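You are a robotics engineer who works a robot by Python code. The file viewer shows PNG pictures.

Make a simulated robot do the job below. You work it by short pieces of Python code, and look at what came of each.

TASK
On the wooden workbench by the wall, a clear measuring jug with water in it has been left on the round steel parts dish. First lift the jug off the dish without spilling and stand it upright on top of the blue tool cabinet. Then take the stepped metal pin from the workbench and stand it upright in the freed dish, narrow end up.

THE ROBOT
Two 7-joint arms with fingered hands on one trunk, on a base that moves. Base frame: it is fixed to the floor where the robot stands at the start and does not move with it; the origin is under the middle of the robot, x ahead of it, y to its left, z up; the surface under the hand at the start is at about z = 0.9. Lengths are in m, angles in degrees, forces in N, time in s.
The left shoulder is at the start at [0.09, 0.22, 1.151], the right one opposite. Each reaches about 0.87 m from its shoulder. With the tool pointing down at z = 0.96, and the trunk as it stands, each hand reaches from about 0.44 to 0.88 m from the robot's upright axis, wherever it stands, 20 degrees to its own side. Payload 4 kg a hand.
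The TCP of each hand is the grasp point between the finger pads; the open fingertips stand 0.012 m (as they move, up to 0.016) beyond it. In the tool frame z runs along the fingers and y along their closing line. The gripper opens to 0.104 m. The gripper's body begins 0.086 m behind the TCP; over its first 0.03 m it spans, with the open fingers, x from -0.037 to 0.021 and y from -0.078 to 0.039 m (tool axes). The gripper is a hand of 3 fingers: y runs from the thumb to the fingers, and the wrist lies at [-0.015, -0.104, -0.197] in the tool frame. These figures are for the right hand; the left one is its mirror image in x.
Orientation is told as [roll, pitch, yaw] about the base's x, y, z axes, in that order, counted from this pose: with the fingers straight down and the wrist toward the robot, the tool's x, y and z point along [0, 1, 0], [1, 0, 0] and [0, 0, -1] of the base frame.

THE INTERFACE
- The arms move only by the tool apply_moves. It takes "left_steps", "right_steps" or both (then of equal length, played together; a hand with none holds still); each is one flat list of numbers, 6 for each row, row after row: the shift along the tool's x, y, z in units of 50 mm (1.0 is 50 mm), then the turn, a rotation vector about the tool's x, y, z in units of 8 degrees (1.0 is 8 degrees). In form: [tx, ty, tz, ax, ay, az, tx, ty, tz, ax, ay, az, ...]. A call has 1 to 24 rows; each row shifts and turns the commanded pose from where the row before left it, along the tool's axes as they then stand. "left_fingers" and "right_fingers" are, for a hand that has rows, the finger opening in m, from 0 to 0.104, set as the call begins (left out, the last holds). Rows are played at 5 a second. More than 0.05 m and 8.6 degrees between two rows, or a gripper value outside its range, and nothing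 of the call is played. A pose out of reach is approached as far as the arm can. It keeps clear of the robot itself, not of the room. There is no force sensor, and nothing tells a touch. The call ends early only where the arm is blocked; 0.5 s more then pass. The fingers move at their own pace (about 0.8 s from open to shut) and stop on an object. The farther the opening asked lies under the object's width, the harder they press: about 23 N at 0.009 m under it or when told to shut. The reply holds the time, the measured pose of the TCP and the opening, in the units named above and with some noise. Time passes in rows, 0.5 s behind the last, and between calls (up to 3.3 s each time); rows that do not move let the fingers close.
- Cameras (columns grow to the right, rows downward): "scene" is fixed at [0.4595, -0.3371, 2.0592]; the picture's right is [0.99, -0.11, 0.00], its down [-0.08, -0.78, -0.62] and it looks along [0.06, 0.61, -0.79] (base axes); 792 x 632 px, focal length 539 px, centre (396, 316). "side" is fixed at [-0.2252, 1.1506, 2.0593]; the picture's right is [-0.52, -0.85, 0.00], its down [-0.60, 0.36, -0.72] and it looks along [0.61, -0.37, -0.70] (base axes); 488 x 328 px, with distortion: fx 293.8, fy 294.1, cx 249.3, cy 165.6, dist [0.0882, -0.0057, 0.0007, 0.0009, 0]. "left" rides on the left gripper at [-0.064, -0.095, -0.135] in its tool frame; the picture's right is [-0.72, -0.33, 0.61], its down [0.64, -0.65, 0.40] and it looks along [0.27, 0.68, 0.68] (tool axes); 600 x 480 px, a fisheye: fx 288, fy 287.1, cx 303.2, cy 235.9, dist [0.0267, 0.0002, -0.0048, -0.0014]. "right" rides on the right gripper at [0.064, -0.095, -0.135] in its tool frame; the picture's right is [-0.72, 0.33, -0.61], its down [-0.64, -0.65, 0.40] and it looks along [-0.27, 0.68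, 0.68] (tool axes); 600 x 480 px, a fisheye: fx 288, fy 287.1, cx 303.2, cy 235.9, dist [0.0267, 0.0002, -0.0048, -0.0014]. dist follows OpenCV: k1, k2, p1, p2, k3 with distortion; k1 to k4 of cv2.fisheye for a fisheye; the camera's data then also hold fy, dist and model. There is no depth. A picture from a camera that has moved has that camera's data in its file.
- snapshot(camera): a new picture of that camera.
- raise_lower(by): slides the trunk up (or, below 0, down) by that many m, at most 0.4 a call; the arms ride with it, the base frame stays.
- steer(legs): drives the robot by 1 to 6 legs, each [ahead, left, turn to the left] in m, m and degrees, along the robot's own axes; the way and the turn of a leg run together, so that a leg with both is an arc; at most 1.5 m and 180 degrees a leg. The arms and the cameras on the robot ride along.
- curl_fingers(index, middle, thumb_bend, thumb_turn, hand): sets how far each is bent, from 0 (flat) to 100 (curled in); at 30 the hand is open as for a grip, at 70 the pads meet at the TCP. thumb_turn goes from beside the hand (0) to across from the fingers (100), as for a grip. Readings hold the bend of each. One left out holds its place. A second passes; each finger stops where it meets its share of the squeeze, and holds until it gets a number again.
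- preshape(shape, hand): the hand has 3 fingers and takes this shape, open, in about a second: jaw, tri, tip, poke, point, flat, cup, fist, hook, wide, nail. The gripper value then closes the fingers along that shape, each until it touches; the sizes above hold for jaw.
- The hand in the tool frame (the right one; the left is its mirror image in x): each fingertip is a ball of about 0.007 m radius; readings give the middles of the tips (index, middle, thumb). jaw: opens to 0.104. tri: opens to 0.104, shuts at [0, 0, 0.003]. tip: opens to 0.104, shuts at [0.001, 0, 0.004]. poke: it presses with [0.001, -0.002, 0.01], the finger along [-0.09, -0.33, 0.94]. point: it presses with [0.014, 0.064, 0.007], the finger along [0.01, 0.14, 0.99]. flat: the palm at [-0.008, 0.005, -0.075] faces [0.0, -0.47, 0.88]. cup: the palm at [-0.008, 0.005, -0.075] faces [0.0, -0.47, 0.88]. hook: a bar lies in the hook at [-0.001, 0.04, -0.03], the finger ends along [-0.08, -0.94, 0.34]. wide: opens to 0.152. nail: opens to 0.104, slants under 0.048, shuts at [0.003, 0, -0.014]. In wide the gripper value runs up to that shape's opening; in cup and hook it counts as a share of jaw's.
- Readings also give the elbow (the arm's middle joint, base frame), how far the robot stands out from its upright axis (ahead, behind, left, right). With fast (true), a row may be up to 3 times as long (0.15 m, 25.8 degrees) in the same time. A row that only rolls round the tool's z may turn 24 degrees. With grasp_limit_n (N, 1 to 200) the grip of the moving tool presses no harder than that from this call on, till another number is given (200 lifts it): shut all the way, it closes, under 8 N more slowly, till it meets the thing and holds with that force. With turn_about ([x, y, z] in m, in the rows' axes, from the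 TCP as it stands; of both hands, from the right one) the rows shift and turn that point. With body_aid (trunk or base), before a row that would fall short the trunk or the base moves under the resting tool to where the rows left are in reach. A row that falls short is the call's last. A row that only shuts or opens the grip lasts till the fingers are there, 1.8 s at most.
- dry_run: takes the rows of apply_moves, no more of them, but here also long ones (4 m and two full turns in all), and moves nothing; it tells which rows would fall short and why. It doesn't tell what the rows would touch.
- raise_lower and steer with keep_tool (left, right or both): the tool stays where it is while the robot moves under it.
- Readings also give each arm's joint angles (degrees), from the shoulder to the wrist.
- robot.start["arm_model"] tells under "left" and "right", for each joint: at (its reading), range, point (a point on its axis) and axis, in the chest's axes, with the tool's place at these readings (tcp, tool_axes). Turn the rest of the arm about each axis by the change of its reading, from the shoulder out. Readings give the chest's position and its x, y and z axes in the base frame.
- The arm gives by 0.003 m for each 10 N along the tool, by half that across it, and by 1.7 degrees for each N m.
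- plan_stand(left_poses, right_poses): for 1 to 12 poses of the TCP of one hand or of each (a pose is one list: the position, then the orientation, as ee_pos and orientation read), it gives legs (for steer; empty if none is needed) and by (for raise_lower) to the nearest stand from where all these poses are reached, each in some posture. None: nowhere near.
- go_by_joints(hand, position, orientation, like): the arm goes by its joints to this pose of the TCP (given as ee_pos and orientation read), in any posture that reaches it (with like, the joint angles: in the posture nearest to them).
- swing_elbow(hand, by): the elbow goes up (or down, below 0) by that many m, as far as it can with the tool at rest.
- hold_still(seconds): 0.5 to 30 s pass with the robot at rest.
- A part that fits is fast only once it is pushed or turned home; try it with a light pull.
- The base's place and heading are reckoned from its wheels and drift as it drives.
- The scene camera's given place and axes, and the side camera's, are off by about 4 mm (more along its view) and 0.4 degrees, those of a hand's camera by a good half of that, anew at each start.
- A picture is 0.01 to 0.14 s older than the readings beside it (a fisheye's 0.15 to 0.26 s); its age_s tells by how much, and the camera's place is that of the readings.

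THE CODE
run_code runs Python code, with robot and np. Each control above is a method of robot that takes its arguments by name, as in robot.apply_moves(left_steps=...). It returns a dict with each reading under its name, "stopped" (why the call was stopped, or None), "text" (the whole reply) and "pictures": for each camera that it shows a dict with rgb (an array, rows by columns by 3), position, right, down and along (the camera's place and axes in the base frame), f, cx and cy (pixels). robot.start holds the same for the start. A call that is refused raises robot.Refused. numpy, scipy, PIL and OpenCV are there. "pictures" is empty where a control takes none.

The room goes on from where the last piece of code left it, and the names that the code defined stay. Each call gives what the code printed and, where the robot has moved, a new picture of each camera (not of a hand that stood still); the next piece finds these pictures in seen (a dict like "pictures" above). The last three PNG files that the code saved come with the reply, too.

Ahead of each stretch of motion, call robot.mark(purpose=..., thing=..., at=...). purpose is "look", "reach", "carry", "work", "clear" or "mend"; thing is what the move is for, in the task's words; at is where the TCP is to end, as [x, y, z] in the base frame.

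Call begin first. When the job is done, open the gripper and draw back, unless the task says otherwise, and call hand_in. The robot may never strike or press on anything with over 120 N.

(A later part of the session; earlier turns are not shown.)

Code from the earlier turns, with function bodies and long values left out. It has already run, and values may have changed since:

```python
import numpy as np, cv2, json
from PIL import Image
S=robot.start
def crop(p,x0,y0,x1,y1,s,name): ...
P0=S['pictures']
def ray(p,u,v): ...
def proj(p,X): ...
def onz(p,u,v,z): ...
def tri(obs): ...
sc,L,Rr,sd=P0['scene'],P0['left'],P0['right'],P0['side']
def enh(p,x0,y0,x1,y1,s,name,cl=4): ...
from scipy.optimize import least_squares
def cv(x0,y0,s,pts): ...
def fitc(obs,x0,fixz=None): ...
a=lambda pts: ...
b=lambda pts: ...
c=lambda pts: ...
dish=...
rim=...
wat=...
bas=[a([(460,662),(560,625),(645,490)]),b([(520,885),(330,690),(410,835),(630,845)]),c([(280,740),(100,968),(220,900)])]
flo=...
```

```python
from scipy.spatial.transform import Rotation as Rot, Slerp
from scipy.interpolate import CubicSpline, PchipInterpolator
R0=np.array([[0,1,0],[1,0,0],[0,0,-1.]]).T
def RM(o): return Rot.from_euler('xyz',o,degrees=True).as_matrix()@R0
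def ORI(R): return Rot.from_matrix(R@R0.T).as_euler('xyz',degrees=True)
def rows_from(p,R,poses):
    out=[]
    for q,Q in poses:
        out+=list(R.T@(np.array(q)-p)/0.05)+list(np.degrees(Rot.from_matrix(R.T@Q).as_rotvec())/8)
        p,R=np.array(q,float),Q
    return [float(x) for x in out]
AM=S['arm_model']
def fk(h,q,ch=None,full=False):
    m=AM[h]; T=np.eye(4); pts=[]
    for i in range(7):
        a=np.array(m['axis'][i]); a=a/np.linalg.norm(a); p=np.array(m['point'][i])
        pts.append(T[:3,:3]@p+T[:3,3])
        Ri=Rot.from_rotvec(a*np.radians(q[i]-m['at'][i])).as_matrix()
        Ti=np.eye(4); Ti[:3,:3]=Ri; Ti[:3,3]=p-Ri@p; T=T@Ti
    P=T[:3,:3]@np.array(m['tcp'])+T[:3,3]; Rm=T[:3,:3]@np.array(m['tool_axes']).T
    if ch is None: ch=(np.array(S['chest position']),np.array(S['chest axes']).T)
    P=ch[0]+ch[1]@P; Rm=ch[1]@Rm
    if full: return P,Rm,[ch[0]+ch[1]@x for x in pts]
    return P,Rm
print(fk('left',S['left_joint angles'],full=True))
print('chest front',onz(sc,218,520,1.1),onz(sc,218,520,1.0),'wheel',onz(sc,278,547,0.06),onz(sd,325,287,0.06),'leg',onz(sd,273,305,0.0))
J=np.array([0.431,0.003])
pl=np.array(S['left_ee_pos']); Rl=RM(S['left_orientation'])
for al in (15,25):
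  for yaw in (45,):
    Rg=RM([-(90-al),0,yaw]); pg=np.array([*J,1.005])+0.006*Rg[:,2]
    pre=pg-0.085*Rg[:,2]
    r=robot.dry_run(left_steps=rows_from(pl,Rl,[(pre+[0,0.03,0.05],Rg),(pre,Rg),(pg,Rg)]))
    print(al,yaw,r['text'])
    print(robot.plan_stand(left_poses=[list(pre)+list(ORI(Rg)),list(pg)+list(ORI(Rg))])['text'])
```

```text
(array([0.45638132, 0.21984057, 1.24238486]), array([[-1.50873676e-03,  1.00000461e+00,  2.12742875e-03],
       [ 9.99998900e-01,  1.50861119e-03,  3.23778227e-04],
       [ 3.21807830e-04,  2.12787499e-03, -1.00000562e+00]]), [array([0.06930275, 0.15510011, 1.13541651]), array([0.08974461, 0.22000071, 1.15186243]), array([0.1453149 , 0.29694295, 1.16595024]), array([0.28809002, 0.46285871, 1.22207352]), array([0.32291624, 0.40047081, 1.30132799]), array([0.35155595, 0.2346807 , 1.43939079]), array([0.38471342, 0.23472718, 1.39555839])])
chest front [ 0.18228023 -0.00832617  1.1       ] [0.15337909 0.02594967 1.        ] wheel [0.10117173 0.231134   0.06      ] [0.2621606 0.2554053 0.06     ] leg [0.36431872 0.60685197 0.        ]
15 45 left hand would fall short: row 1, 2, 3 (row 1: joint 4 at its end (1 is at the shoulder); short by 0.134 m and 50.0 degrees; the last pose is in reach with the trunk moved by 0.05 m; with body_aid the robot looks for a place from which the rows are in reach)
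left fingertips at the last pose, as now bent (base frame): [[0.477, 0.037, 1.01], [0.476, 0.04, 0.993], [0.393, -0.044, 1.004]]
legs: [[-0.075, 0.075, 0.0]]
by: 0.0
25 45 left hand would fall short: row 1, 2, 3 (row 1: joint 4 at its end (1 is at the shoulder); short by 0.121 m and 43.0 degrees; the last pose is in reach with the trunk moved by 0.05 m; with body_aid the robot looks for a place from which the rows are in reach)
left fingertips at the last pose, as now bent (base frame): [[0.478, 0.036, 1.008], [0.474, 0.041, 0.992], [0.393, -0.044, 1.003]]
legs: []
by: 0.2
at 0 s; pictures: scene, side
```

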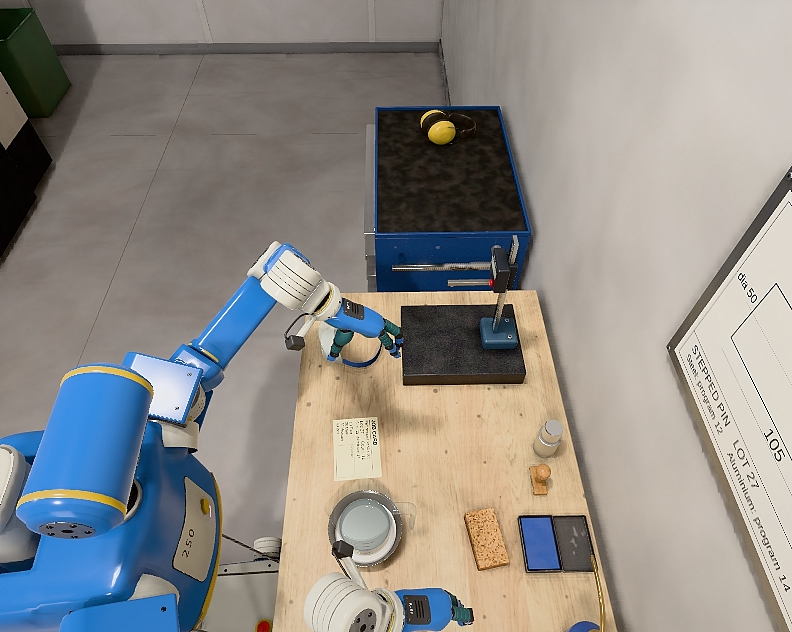

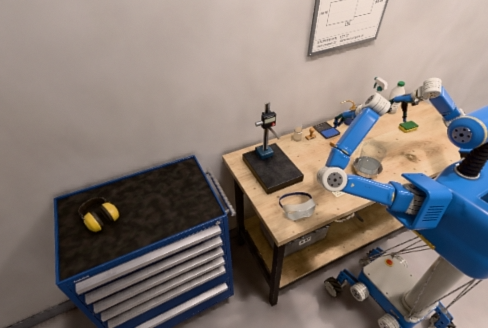

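```python
from scipy.spatial.transform import RotationSpline
def path(wps,vmax=0.04,wmax=7.5,n=None,ease=0.25):
    """smooth path through waypoints [(p,R)...] (first = current); returns poses per row"""
    P=np.array([w[0] for w in wps],float); Rs=Rot.from_matrix([w[1] for w in wps])
    c=[0]
    for i in range(1,len(P)):
        c.append(c[-1]+max(np.linalg.norm(P[i]-P[i-1])/vmax,np.degrees((Rs[i-1].inv()*Rs[i]).magnitude())/wmax,1e-3))
    c=np.array(c); fp=PchipInterpolator(c,P)
    rv=np.array([(Rs[0].inv()*r).as_rotvec() for r in Rs]); fr=PchipInterpolator(c,rv)
    N=n or max(2,int(np.ceil(c[-1]/(1-ease))))
    while True:
        t=np.linspace(0,1,2001); v=np.minimum(1,np.minimum(t,1-t)/ease); v=np.sin(v*np.pi/2)
        s=np.cumsum(v); s=(s-s[0])/(s[-1]-s[0]); ss=np.interp(np.arange(1,N+1)/N,t,s)*c[-1]
        ps=[(fp(x),(Rs[0]*Rot.from_rotvec(fr(x))).as_matrix()) for x in ss]
        rw=np.array(rows_from(P[0],wps[0][1],ps)).reshape(-1,6)
        if np.linalg.norm(rw[:,:3],axis=1).max()<0.98 and np.linalg.norm(rw[:,3:],axis=1).max()<1.05: return ps
        N+=1
def ikpath(h,q0,poses,ch=None):
    q=np.array(q0,float); rg=np.array(AM[h]['range']); out=[]
    for p,R in poses:
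        qp=q.copy()
        def res(x):
            P,Q=fk(h,x,ch); return np.r_[(P-p)*1000,np.degrees(Rot.from_matrix(Q.T@R).as_rotvec())*5,(x-qp)*0.03]
        s=least_squares(res,np.clip(q,rg[:,0]+.01,rg[:,1]-.01),bounds=(rg[:,0],rg[:,1])); q=s.x
        out.append((q.copy(),np.linalg.norm(s.fun[:6]),fk(h,q,ch,True)[2][3]))
    return out
for back,left in ((0.12,0.0),(0.15,0.0),(0.15,0.04)):
    off=np.array([back,-left,0])
    Rg=RM([-80,0,45]); pg=np.array([*J,0.995])+0.002*Rg[:,2]+off
    pre=pg-0.095*Rg[:,2]+[0,0,0.01]
    ps=path([(pl,Rl),(pre,Rg)])+[(pg-0.05*Rg[:,2],Rg),(pg,Rg),(pg+[0,0,.05],Rg),(pg+[0,0,.1],Rg)]
    r=robot.dry_run(left_steps=rows_from(pl,Rl,ps)); print(back,left,len(ps),r['text'])
    o=ikpath('left',S['left_joint angles'],ps)
    for i in (5,10,-5,-3,-1): print('  ',np.round(o[i][0]),round(o[i][1],2),np.round(o[i][2]-off,3))
```

```text
0.12 0.0 20 left hand would fall short: row 8, 9, 10, 11, 12, 13, 14, 15, 16 (row 8: joint 4 at its end (1 is at the shoulder); short by 0.008 m and 3.0 degrees; another posture of the arm reaches the last pose; with body_aid the robot looks for a place from which the rows are in reach)
left fingertips at the last pose, as now bent (base frame): [[0.594, 0.04, 1.101], [0.594, 0.042, 1.084], [0.51, -0.042, 1.095]]
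   [ 54.  71.  -9. 136.  73. -96.  89.] 0.0 [0.141 0.492 1.134]
   [  26.    3.   -0.  144.   10. -101.   68.] 39.7 [0.121 0.229 0.86 ]
   [-17. -23. -22. 144.  -9. -51.  64.] 6.39 [-0.1    0.089  0.848]
   [ -6. -23. -23. 127. -21. -45.  77.] 0.01 [-0.052  0.09   0.844]
   [ 12. -23. -21. 133. -26. -66.  80.] 0.01 [0.029 0.087 0.856]
0.15 0.0 20 left hand would fall short: row 9, 10, 11, 12, 13, 14, 15, 16 (row 9: joint 4 at its end (1 is at the shoulder); short by 0.011 m and 3.0 degrees; another posture of the arm reaches the last pose; with body_aid the robot looks for a place from which the rows are in reach)
left fingertips at the last pose, as now bent (base frame): [[0.624, 0.04, 1.101], [0.623, 0.042, 1.084], [0.54, -0.042, 1.095]]
   [ 55.  70. -10. 135.  72. -95.  87.] 0.0 [0.114 0.49  1.134]
   [ 25.   2.  -0. 144.   8. -98.  67.] 19.42 [0.084 0.222 0.856]
   [-10. -23. -17. 141.  -8. -54.  65.] 0.0 [-0.097  0.092  0.843]
   [ -0. -23. -18. 123. -20. -45.  78.] 0.01 [-0.053  0.092  0.844]
   [ 17. -23. -16. 128. -23. -65.  80.] 0.01 [0.021 0.087 0.862]
0.15 0.04 20 left hand would fall short: row 9, 10, 11, 12, 13, 14, 15, 16 (row 9: joint 4 at its end (1 is at the shoulder); short by 0.014 m and 4.0 degrees; another posture of the arm reaches the last pose; with body_aid the robot looks for a place from which the rows are in reach)
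left fingertips at the last pose, as now bent (base frame): [[0.624, 0.0, 1.101], [0.624, 0.002, 1.085], [0.54, -0.082, 1.096]]
   [ 58.  69. -13. 135.  71. -96.  90.] 0.0 [0.126 0.522 1.137]
   [ 23. -23.  -1. 144. -10. -96.  46.] 13.77 [0.049 0.13  0.872]
   [-11. -23. -25. 137. -18. -51.  72.] 0.0 [-0.102  0.129  0.845]
   [  1. -23. -24. 118. -30. -44.  87.] 0.01 [-0.048  0.129  0.846]
   [ 18. -23. -21. 124. -30. -64.  87.] 0.01 [0.024 0.124 0.865]
at 0 s; pictures: scene, side
```

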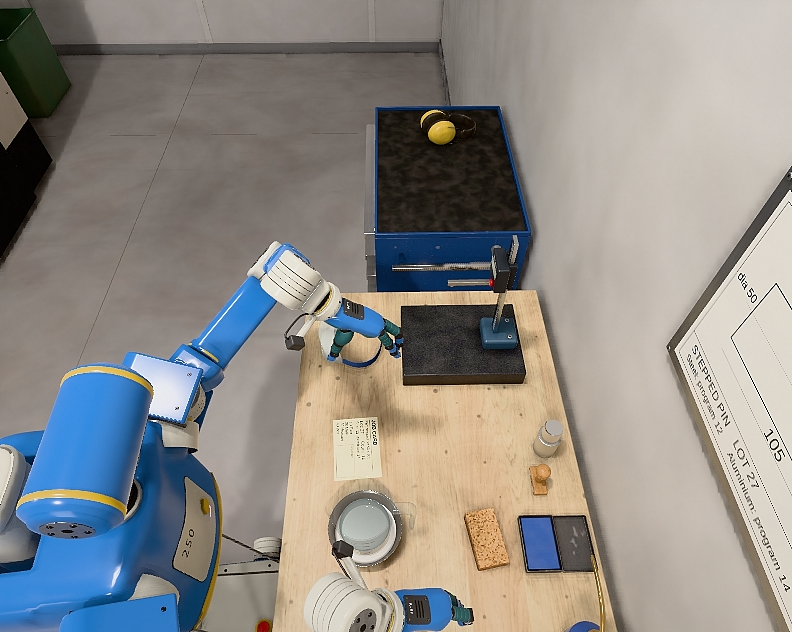

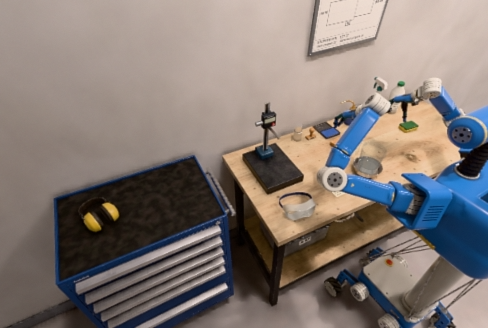

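```python
WL=np.array([0.015,-0.104,-0.197]); WR=np.array([-0.015,-0.104,-0.197])
SL=np.array([0.0897,0.22,1.152]); SR=np.array([0.088,-0.22,1.15])
for j4 in (2,15,30,60,90,120,135,144):
    q=list(S['left_joint angles']); q[3]=j4; P,Q=fk('left',q); print(j4,round(np.linalg.norm(P+Q@WL-SL),3))
for back,left in ((0.18,0.0),(0.20,0.0),(0.22,0.0),(0.20,0.05)):
    off=np.array([back,-left,0])
    Rg=RM([-80,0,45]); pg=np.array([*J,0.995])+0.002*Rg[:,2]+off
    pre=pg-0.095*Rg[:,2]+[0,0,0.01]
    mid=(pl+pre)/2+[0.05,0.0,0.0]
    Rm=Slerp([0,1],Rot.from_matrix([Rl,Rg]))(0.5).as_matrix()
    ps=path([(pl,Rl),(mid,Rm),(pre,Rg)])+[(pg-0.05*Rg[:,2],Rg),(pg,Rg),(pg+[0,0,.05],Rg),(pg+[0,0,.1],Rg)]
    print(np.round([np.linalg.norm(p+R@WL-SL) for p,R in ps],2))
    r=robot.dry_run(left_steps=rows_from(pl,Rl,ps)); print(back,left,len(ps),r['text'])
print({k:v for k,v in r.items() if k not in('text','pictures')})
print('behind robot',onz(sc,100,250,0))
```

```text
2 0.641
15 0.642
30 0.634
60 0.584
90 0.495
120 0.372
135 0.3
144 0.255
[0.39 0.39 0.38 0.37 0.36 0.35 0.33 0.31 0.3  0.28 0.27 0.27 0.27 0.27
 0.28 0.28 0.33 0.37 0.36 0.35]
0.18 0.0 20 every row is in reach
left fingertips at the last pose, as now bent (base frame): [[0.654, 0.04, 1.101], [0.654, 0.042, 1.084], [0.57, -0.042, 1.095]]
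[0.39 0.39 0.38 0.37 0.36 0.35 0.34 0.32 0.31 0.29 0.29 0.28 0.28 0.29
 0.3  0.3  0.34 0.39 0.37 0.37]
0.2 0.0 20 every row is in reach
left fingertips at the last pose, as now bent (base frame): [[0.674, 0.04, 1.101], [0.674, 0.042, 1.084], [0.59, -0.042, 1.095]]
[0.39 0.39 0.38 0.38 0.37 0.36 0.35 0.33 0.32 0.31 0.3  0.3  0.3  0.31
 0.31 0.32 0.36 0.41 0.39 0.38]
0.22 0.0 20 every row is in reach
left fingertips at the last pose, as now bent (base frame): [[0.694, 0.04, 1.102], [0.693, 0.042, 1.085], [0.61, -0.042, 1.096]]
[0.39 0.39 0.38 0.37 0.36 0.35 0.34 0.32 0.31 0.3  0.29 0.29 0.3  0.31
 0.31 0.32 0.36 0.41 0.4  0.39]
0.2 0.05 20 every row is in reach
left fingertips at the last pose, as now bent (base frame): [[0.675, -0.01, 1.102], [0.674, -0.008, 1.085], [0.59, -0.092, 1.096]]
{'stopped': None, 'every row is in reach': '', 'left fingertips at the last pose, as now bent (base frame)': [[0.675, -0.01, 1.102], [0.674, -0.008, 1.085], [0.59, -0.092, 1.096]]}
behind robot [-0.90207456  1.87533101  0.        ]
at 0 s; pictures: scene, side
```

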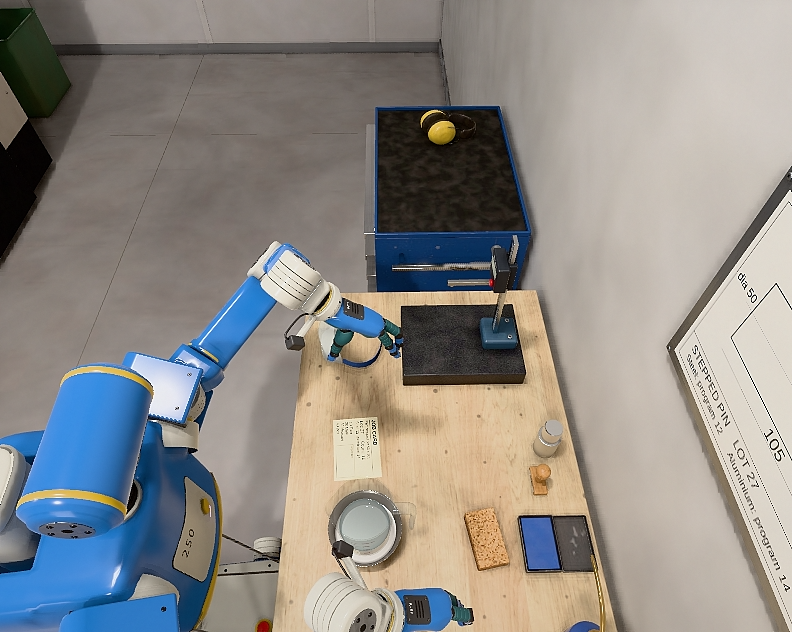

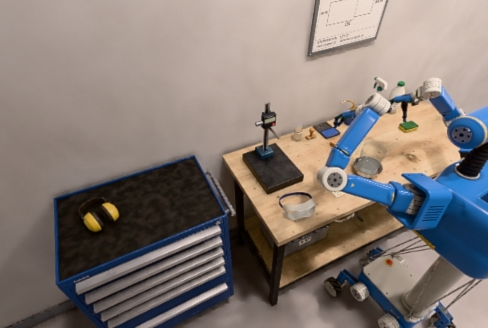

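```python
Rg=RM([-80,0,45]); pg=np.array([*J,0.995])+0.002*Rg[:,2]
pre=pg-0.095*Rg[:,2]+[0,0,0.005]
robot.mark(purpose='reach',thing='measuring jug',at=[float(x) for x in pg])
r=robot.steer(legs=[[-0.20,0.03,0]]); print(r['text'])
r=robot.preshape(shape='wide',hand='left'); print(r['text'])
pl=np.array(r['left_ee_pos']); Rl=RM(r['left_orientation'])
mid=(pl+pre)/2+[0.035,0.01,0.0]
Rm=Slerp([0,1],Rot.from_matrix([Rl,Rg]))(0.5).as_matrix()
ps=path([(pl,Rl),(mid,Rm),(pre,Rg)])
tips=np.array([[0,.09,-.01],[0,-.09,-.01],[0,0,-.07]])
for p,R in ps:
    T=p+tips@R.T; print(np.round(p,3),np.round(np.hypot(T[:,0]-J[0],T[:,1]-J[1]),3),np.round(T[:,2],3),round(np.linalg.norm(p+R@WL-SL-[-.2,.03,0]),3))
rowsA=rows_from(pl,Rl,ps)
print(robot.dry_run(left_steps=rowsA)['text'])
```

```text
time_s: 2.1
left_ee_pos: [0.2552, 0.2491, 1.2398]
left_orientation: [0.0, 0.1, 0.0]
left_grip_width: 0.1037
left_shape: jaw
left_bend: [30.0, 30.0, 30.0, 97.0]
left_fingertips: [[-0.0064, 0.0577, 0.0029], [0.0114, 0.0598, 0.0045], [-0.0002, -0.0596, 0.0018]]
left_joint angles: [80.5, 71.2, -20.3, 116.1, 86.9, -115.3, 57.4]
left_elbow: [0.0859, 0.4892, 1.2244]
right_ee_pos: [0.3091, -0.1706, 1.146]
right_orientation: [-0.1, 0.0, 0.0]
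right_grip_width: 0.1035
right_shape: jaw
right_bend: [30.0, 30.0, 30.0, 97.0]
right_fingertips: [[0.0058, 0.0581, 0.0035], [-0.011, 0.0589, 0.004], [0.0002, -0.0593, 0.0019]]
right_joint angles: [64.3, 57.5, -16.3, 119.6, 67.4, -115.3, 54.2]
right_elbow: [0.1207, -0.41, 1.1287]
trunk travel left (down, up): [-0.55, 0.39]
robot x, y, heading: [-0.2029, 0.0271, 0.1]
stands out: [0.587, 0.332, 0.542, 0.517]
chest position: [-0.2008, 0.0286, 1.1332]
chest axes: [[1.0, 0.0004, -0.0011], [-0.0004, 1.0, -0.0001], [0.0011, 0.0001, 1.0]]
time_s: 3.0
left_ee_pos: [0.2572, 0.2495, 1.2393]
left_orientation: [0.0, 0.2, 0.0]
left_grip_width: 0.1497
left_shape: wide
left_bend: [15.0, 18.0, 0.0, 100.0]
left_fingertips: [[-0.0057, 0.0821, -0.0131], [0.0106, 0.0815, -0.0108], [-0.0011, -0.0823, -0.014]]
left_joint angles: [80.5, 71.2, -20.3, 116.1, 86.9, -115.3, 57.4]
left_elbow: [0.0834, 0.4901, 1.2229]
right_ee_pos: [0.3105, -0.1715, 1.1459]
right_orientation: [-0.1, 0.1, 0.0]
right_grip_width: 0.1035
right_shape: jaw
right_bend: [30.0, 30.0, 30.0, 97.0]
right_fingertips: [[0.0058, 0.0581, 0.0035], [-0.011, 0.0589, 0.004], [0.0002, -0.0593, 0.0019]]
right_joint angles: [64.3, 57.5, -16.3, 119.5, 67.4, -115.3, 54.1]
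right_elbow: [0.1207, -0.41, 1.1287]
trunk travel left (down, up): [-0.55, 0.39]
robot x, y, heading: [-0.2028, 0.0272, 0.1]
stands out: [0.589, 0.332, 0.542, 0.517]
chest position: [-0.2002, 0.0282, 1.1345]
chest axes: [[1.0, 0.0004, -0.0026], [-0.0004, 1.0, -0.0001], [0.0026, 0.0001, 1.0]]
[0.261 0.247 1.236] [0.258 0.356 0.299] [1.246 1.246 1.306] 0.387
[0.271 0.241 1.227] [0.252 0.343 0.292] [1.239 1.234 1.296] 0.381
[0.286 0.232 1.212] [0.244 0.324 0.283] [1.227 1.217 1.281] 0.372
[0.302 0.22  1.196] [0.236 0.301 0.271] [1.213 1.198 1.263] 0.361
[0.317 0.208 1.179] [0.228 0.278 0.261] [1.198 1.178 1.244] 0.349
[0.33  0.195 1.162] [0.22  0.257 0.25 ] [1.182 1.159 1.223] 0.336
[0.34  0.182 1.145] [0.213 0.236 0.24 ] [1.165 1.14  1.202] 0.322
[0.347 0.169 1.128] [0.205 0.218 0.231] [1.148 1.122 1.181] 0.307
[0.351 0.155 1.111] [0.197 0.202 0.222] [1.13  1.105 1.158] 0.294
[0.356 0.14  1.094] [0.188 0.186 0.212] [1.111 1.088 1.136] 0.285
[0.36  0.125 1.077] [0.178 0.171 0.201] [1.092 1.072 1.113] 0.281
[0.363 0.109 1.059] [0.167 0.157 0.19 ] [1.072 1.056 1.089] 0.282
[0.365 0.094 1.043] [0.156 0.147 0.178] [1.051 1.041 1.066] 0.289
[0.366 0.08  1.029] [0.146 0.14  0.169] [1.034 1.029 1.046] 0.299
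[0.366 0.071 1.019] [0.138 0.136 0.163] [1.022 1.021 1.033] 0.308
[0.366 0.068 1.016] [0.136 0.136 0.161] [1.018 1.018 1.028] 0.311
every row is in reach
left fingertips at the last pose, as now bent (base frame): [[0.415, 0.133, 1.027], [0.414, 0.133, 1.01], [0.297, 0.018, 1.022]]
at 3 s; pictures: scene, right, left, side
```

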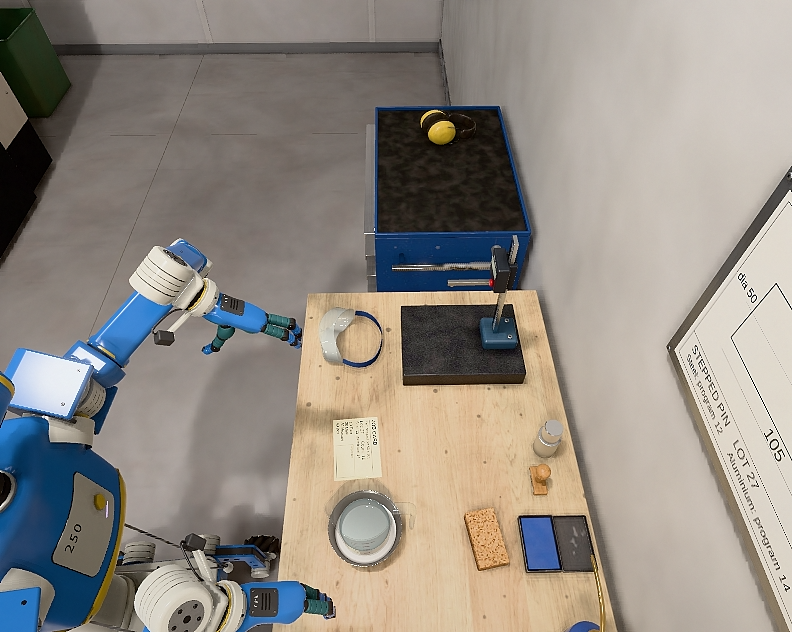

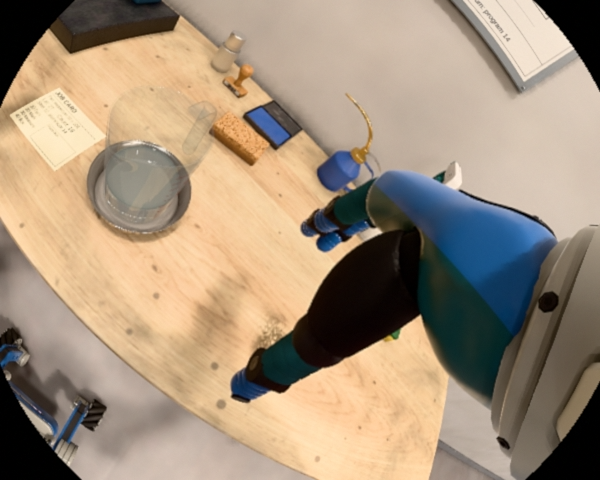

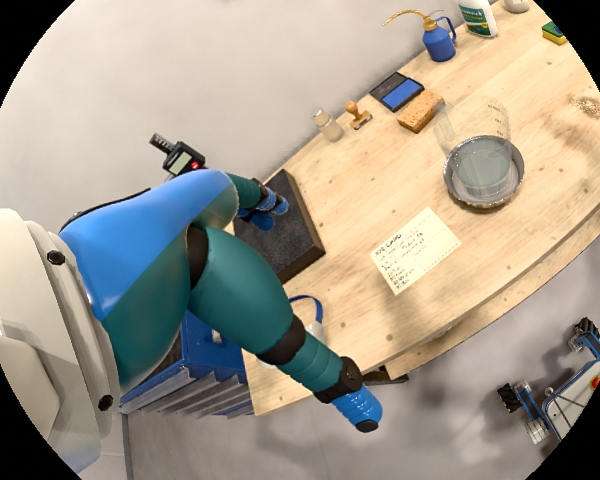

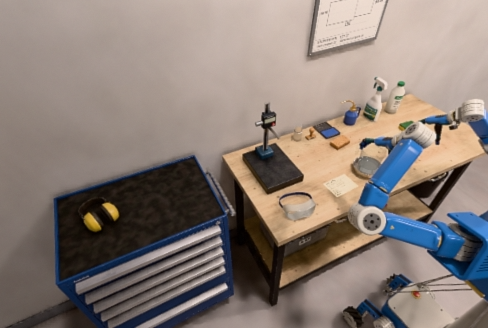

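```python
P1=dict(seen)
def circ(c,z,r,n=48):
    t=np.linspace(0,2*np.pi,n,endpoint=False); return np.stack([c[0]+r*np.cos(t),c[1]+r*np.sin(t),np.full(n,z)],1)
def over(p,sets,x0,y0,x1,y1,s,name):
    im=np.array(Image.fromarray(p['rgb'][y0:y1,x0:x1]).resize(((x1-x0)*s,(y1-y0)*s),Image.BICUBIC))
    cols=[(255,0,0),(0,160,0),(0,0,255),(255,0,255),(255,128,0),(0,200,200)]
    for k,X in enumerate(sets):
        for u,v in proj(p,X): cv2.circle(im,(int((u-x0+.5)*s),int((v-y0+.5)*s)),2,cols[k%6],-1)
    Image.fromarray(im).save(name)
jug=lambda c,dz=0:[circ(c,1.061+dz,.0575),circ(c,.965+dz,.0497),circ(c,.905+dz,.047)]
over(P1['right'],jug(J)+[circ(J,.946,.0745)],70,70,240,250,6,'a.png')
over(P1['left'],jug(J)+[circ(J,.946,.0745)],420,70,550,220,7,'b.png')
crop(P1['right'],70,70,240,250,6,'c.png')
```

```text
at 3 s; pictures: a.png, b.png, c.png
```

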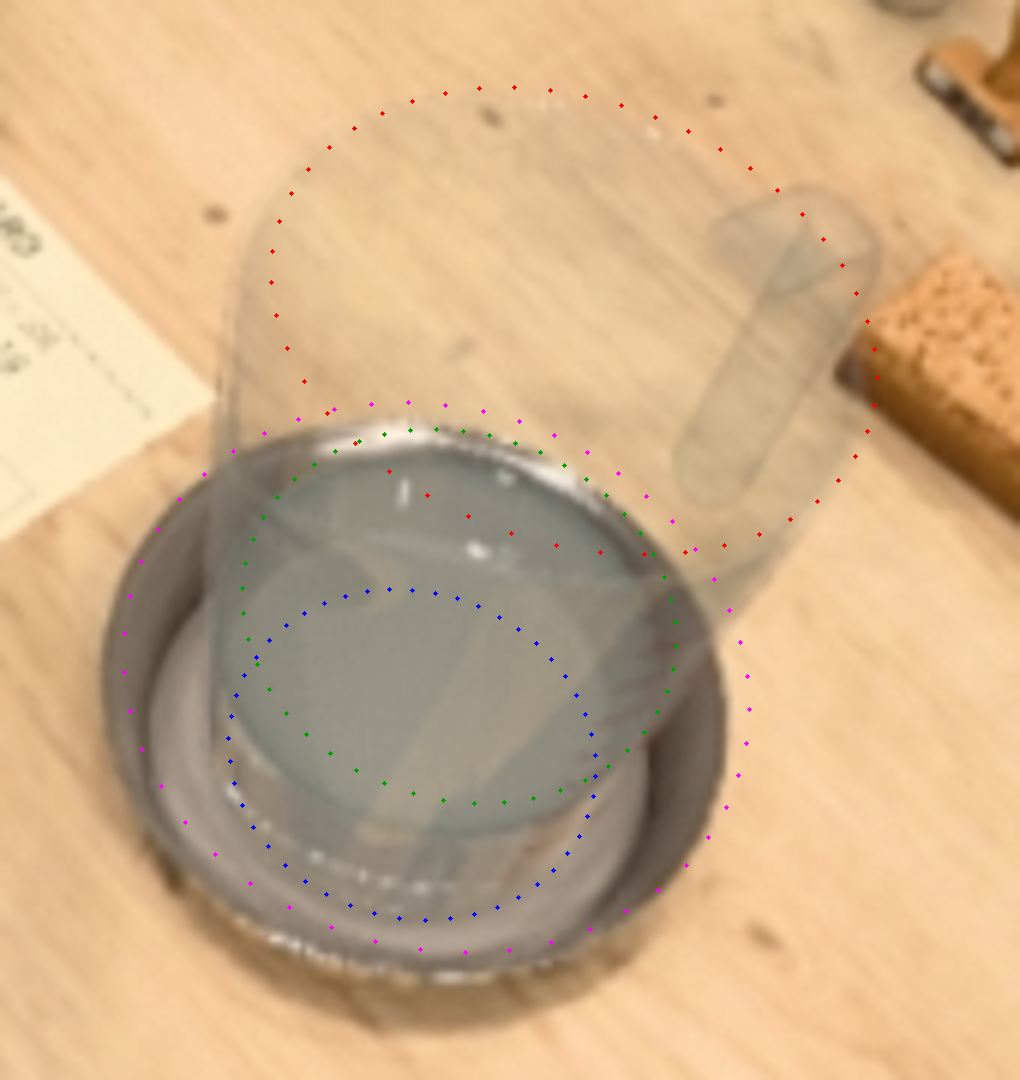

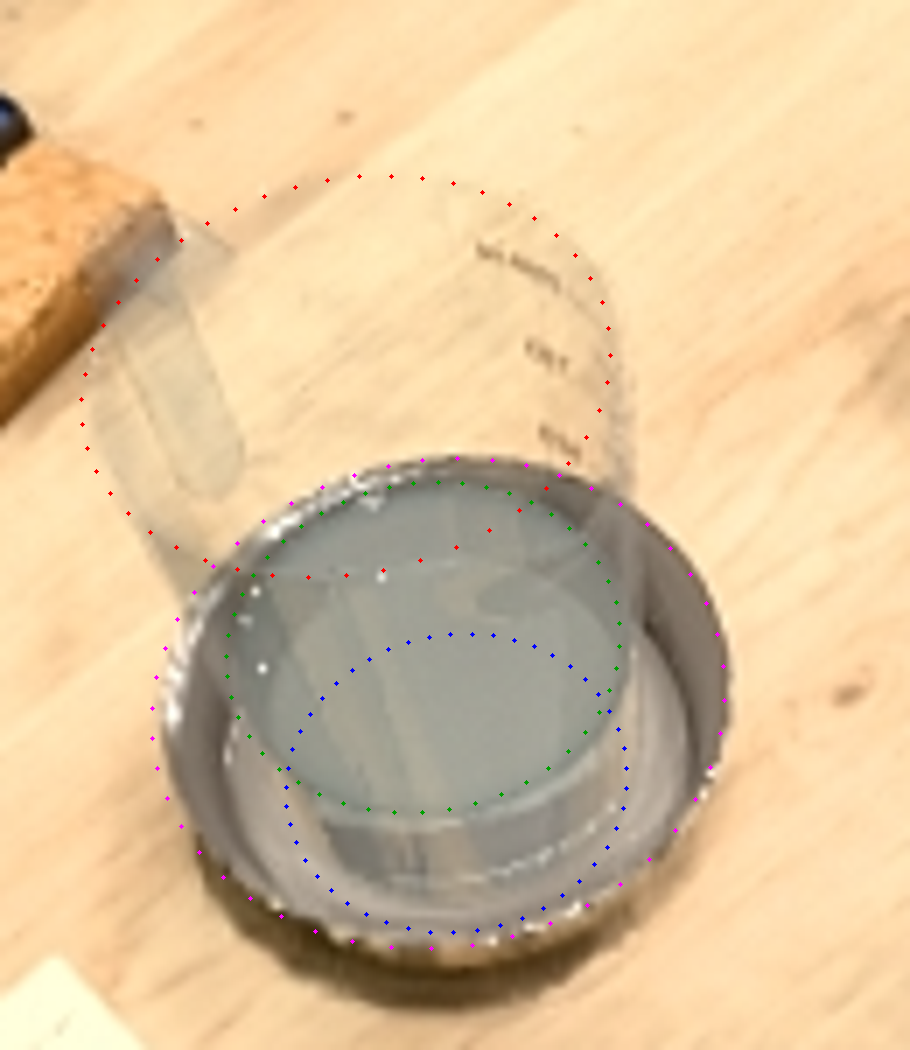

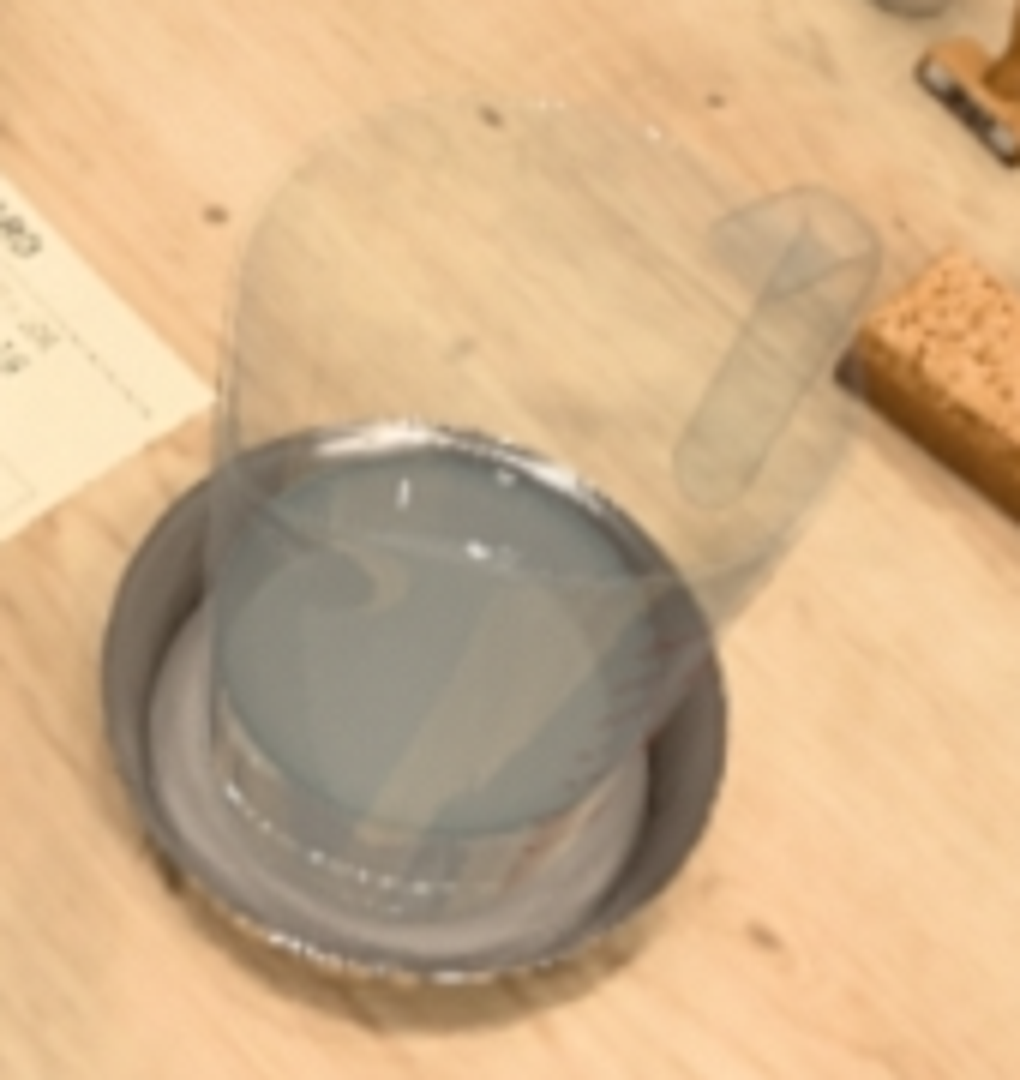

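```python
J=np.array([0.428,0.003])
pg=np.array([*J,0.998])+0.002*Rg[:,2]
pre=pg-0.095*Rg[:,2]+[0,0,0.002]
mid=(pl+pre)/2+[0.037,0.01,0.0]
ps=path([(pl,Rl),(mid,Rm),(pre,Rg)])
robot.mark(purpose='reach',thing='measuring jug',at=[float(x) for x in pg])
r=robot.apply_moves(left_steps=rows_from(pl,Rl,ps)); print(r['text'])
print(pre)
```

```text
time_s: 7.3
left_ee_pos: [0.3618, 0.0671, 1.0187]
left_orientation: [-79.9, -0.1, 45.2]
left_grip_width: 0.1522
left_shape: wide
left_bend: [14.0, 16.0, 0.0, 100.0]
left_fingertips: [[-0.0056, 0.0831, -0.0144], [0.0108, 0.0833, -0.0138], [-0.0004, -0.0841, -0.016]]
left_joint angles: [26.4, 33.2, -40.7, 132.7, -19.4, -72.4, 139.4]
left_elbow: [0.0318, 0.3983, 0.8996]
right_ee_pos: [0.3102, -0.172, 1.1455]
right_orientation: [-0.1, 0.1, 0.0]
right_grip_width: 0.1035
right_shape: jaw
right_bend: [30.0, 30.0, 30.0, 97.0]
right_fingertips: [[0.0058, 0.0581, 0.0035], [-0.011, 0.0589, 0.004], [0.0002, -0.0593, 0.0019]]
right_joint angles: [64.3, 57.5, -16.3, 119.5, 67.4, -115.3, 54.1]
right_elbow: [0.1207, -0.41, 1.1287]
left joints allow a turn about the tool's z of: [340.0, -90.0]
trunk travel left (down, up): [-0.55, 0.39]
robot x, y, heading: [-0.2028, 0.0271, 0.1]
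stands out: [0.624, 0.333, 0.447, 0.517]
chest position: [-0.1999, 0.0275, 1.1338]
chest axes: [[1.0, 0.0004, -0.0023], [-0.0004, 1.0, 0.0004], [0.0023, -0.0004, 1.0]]
[0.36323813 0.06776187 1.01614928]
at 7 s; pictures: scene, left, side
```

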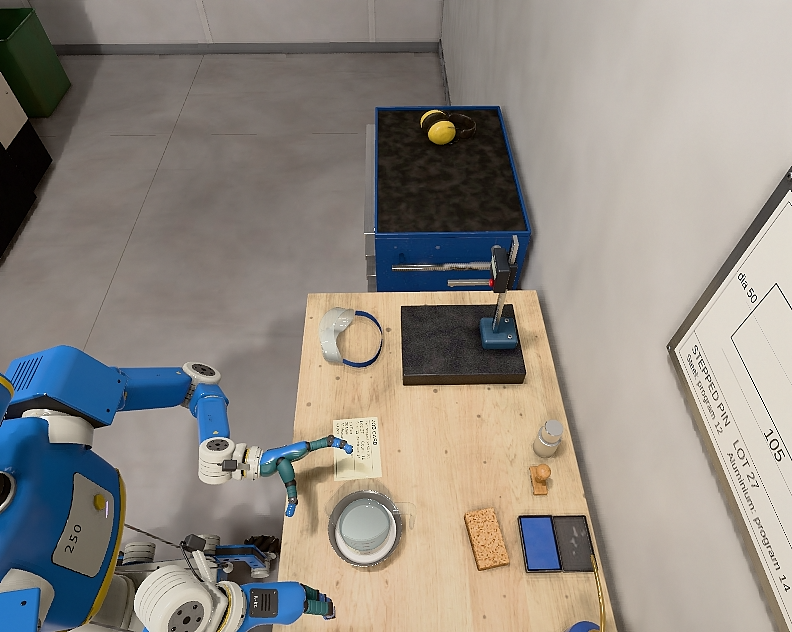

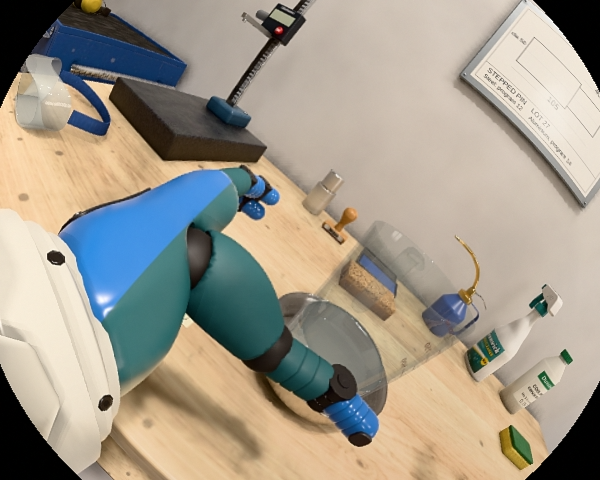

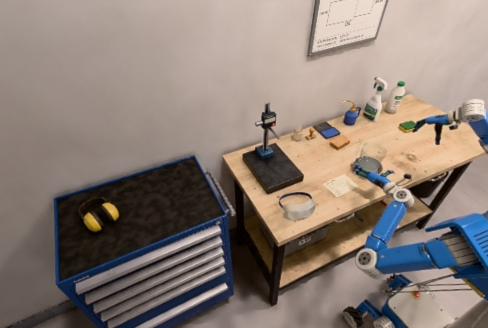

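```python
P2=dict(seen)
over(P2['left'],jug(J)+[circ(J,.946,.0745)],250,200,490,450,4,'a.png')
crop(P2['left'],250,200,490,450,4,'b.png')
tipsW=np.array(r['left_ee_pos'])+np.array(r['left_fingertips'])@RM(r['left_orientation']).T
over(P2['scene'],jug(J)+[circ(J,.946,.0745),tipsW],240,410,430,590,5,'c.png')
```

```text
at 7 s; pictures: a.png, b.png, c.png
```

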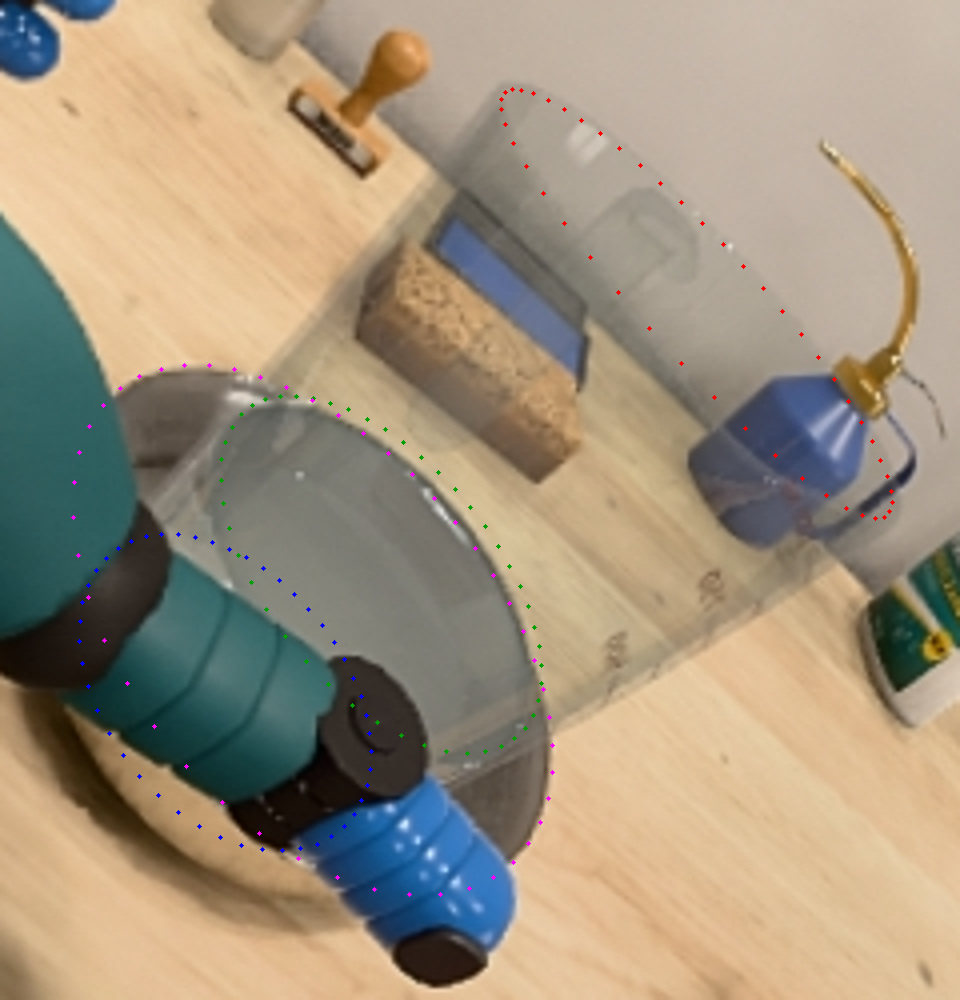

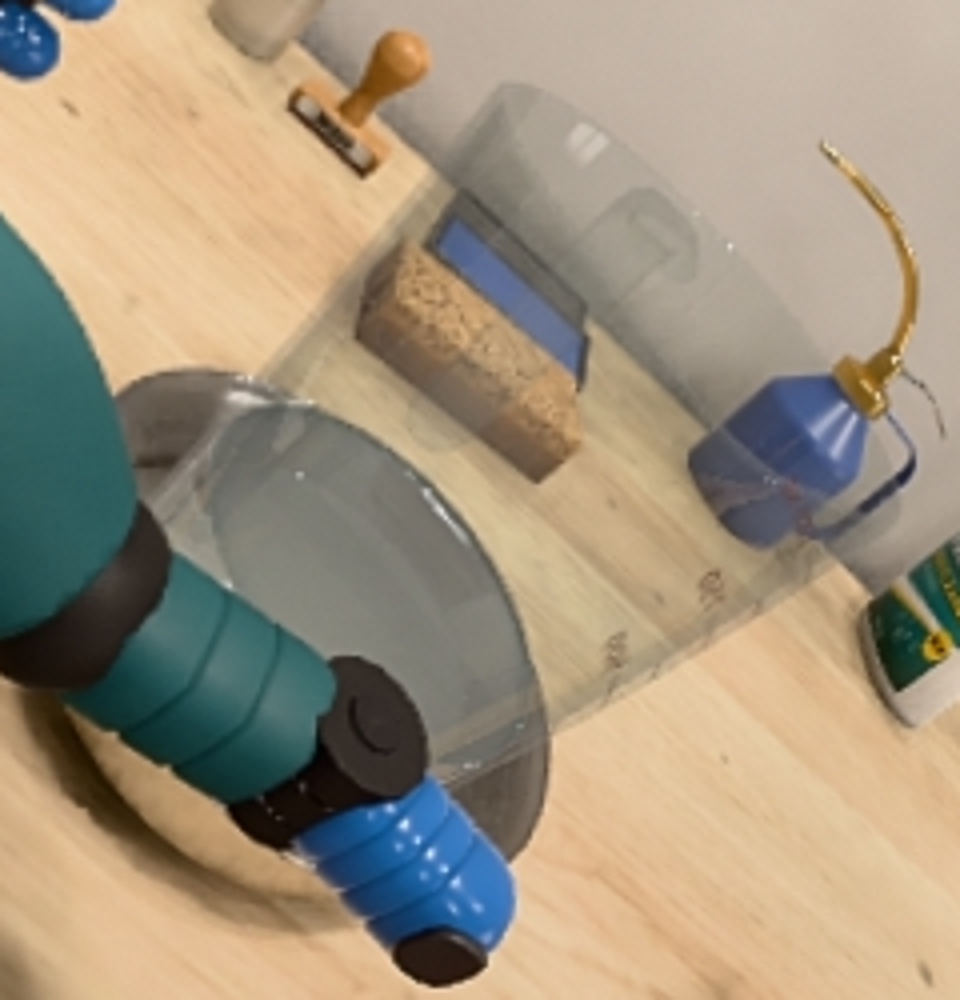

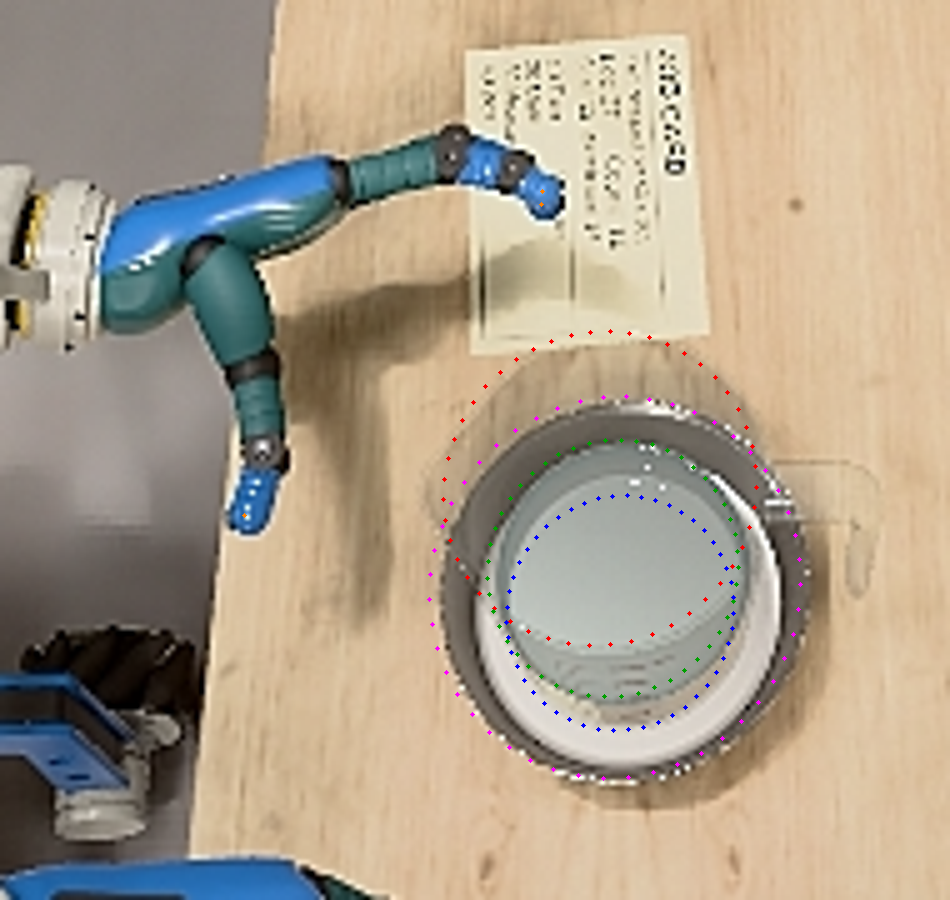

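```python
def cur(r,h): return np.array(r[h+'_ee_pos']),RM(r[h+'_orientation'])
def brief(r,h):
    print(r['stopped'],r['time_s'],{k:r[h+'_'+k] for k in ('ee_pos','orientation','grip_width','bend','fingertips','joint angles','elbow')},r['robot x, y, heading'],r['chest position'])
J=np.array([0.429,0.0025])
pg=np.array([*J,0.998])+0.002*Rg[:,2]
p,R=cur(r,'left')
ps=path([(p,R),(pg,Rg)],vmax=0.025,ease=0.35)
r=robot.apply_moves(left_steps=rows_from(p,R,ps)); brief(r,'left')
r=robot.apply_moves(left_steps=[0]*6,left_fingers=0.0); brief(r,'left')
```

```text
None 9.0 {'ee_pos': [0.4318, 0.002, 0.9981], 'orientation': [-80.1, 0.1, 44.5], 'grip_width': 0.1522, 'bend': [14.0, 16.0, 0.0, 100.0], 'fingertips': [[-0.0056, 0.0831, -0.0144], [0.0108, 0.0833, -0.0138], [0.0004, -0.0835, -0.0157]], 'joint angles': [35.1, 22.6, -43.9, 113.2, -22.6, -66.3, 142.3], 'elbow': [0.0813, 0.3364, 0.9031]} [-0.2028, 0.0271, 0.1] [-0.1998, 0.0272, 1.1335]
None 10.7 {'ee_pos': [0.4318, 0.0018, 0.9986], 'orientation': [-80.0, 0.2, 44.7], 'grip_width': 0.1333, 'bend': [27.0, 29.0, 0.0, 100.0], 'fingertips': [[-0.0055, 0.0658, -0.0024], [0.0117, 0.0608, 0.0031], [0.0004, -0.0835, -0.0157]], 'joint angles': [35.2, 22.5, -43.9, 113.2, -22.7, -66.5, 142.2], 'elbow': [0.0803, 0.3348, 0.9006]} [-0.2028, 0.0271, 0.1] [-0.1997, 0.0272, 1.1335]
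at 11 s; pictures: scene, left, side
```

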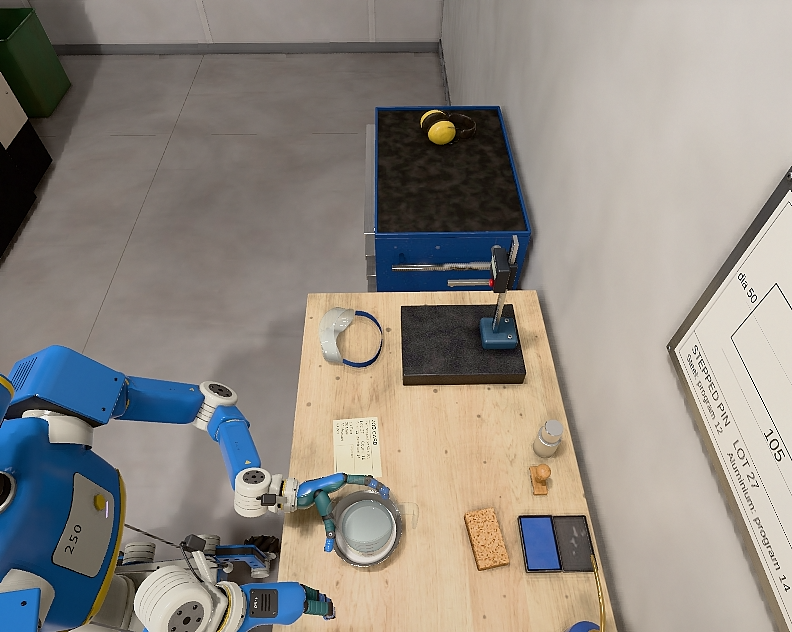

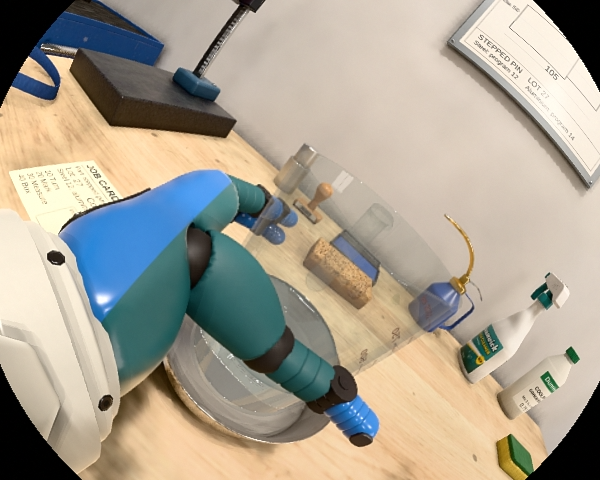

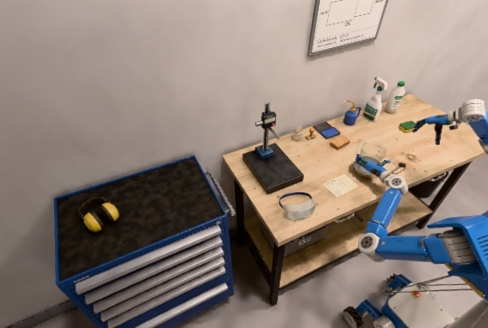

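```python
P3=dict(seen)
over(P3['left'],jug(J)+[circ(J,.946,.0745)],150,120,480,460,3,'a.png')
tipsW=np.array(r['left_ee_pos'])+np.array(r['left_fingertips'])@RM(r['left_orientation']).T
over(P3['scene'],jug(J)+[circ(J,.946,.0745),tipsW],280,450,430,590,7,'b.png')
crop(P3['scene'],280,450,430,590,7,'c.png')
print(r['text'])
```

```text
time_s: 10.7
left_ee_pos: [0.4318, 0.0018, 0.9986]
left_orientation: [-80.0, 0.2, 44.7]
left_grip_width: 0.1333
left_shape: wide
left_bend: [27.0, 29.0, 0.0, 100.0]
left_fingertips: [[-0.0055, 0.0658, -0.0024], [0.0117, 0.0608, 0.0031], [0.0004, -0.0835, -0.0157]]
left_joint angles: [35.2, 22.5, -43.9, 113.2, -22.7, -66.5, 142.2]
left_elbow: [0.0803, 0.3348, 0.9006]
right_ee_pos: [0.3102, -0.1723, 1.1455]
right_orientation: [-0.1, 0.1, 0.0]
right_grip_width: 0.1035
right_shape: jaw
right_bend: [30.0, 30.0, 30.0, 97.0]
right_fingertips: [[0.0058, 0.0581, 0.0035], [-0.011, 0.0589, 0.004], [0.0002, -0.0593, 0.0019]]
right_joint angles: [64.4, 57.5, -16.3, 119.5, 67.4, -115.4, 54.2]
right_elbow: [0.1216, -0.4101, 1.1248]
left joints allow a turn about the tool's z of: [330.0, -110.0]
trunk travel left (down, up): [-0.55, 0.39]
robot x, y, heading: [-0.2028, 0.0271, 0.1]
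stands out: [0.691, 0.333, 0.377, 0.517]
chest position: [-0.1997, 0.0272, 1.1335]
chest axes: [[1.0, 0.0004, -0.0025], [-0.0004, 1.0, 0.0007], [0.0025, -0.0007, 1.0]]
at 11 s; pictures: a.png, b.png, c.png
```

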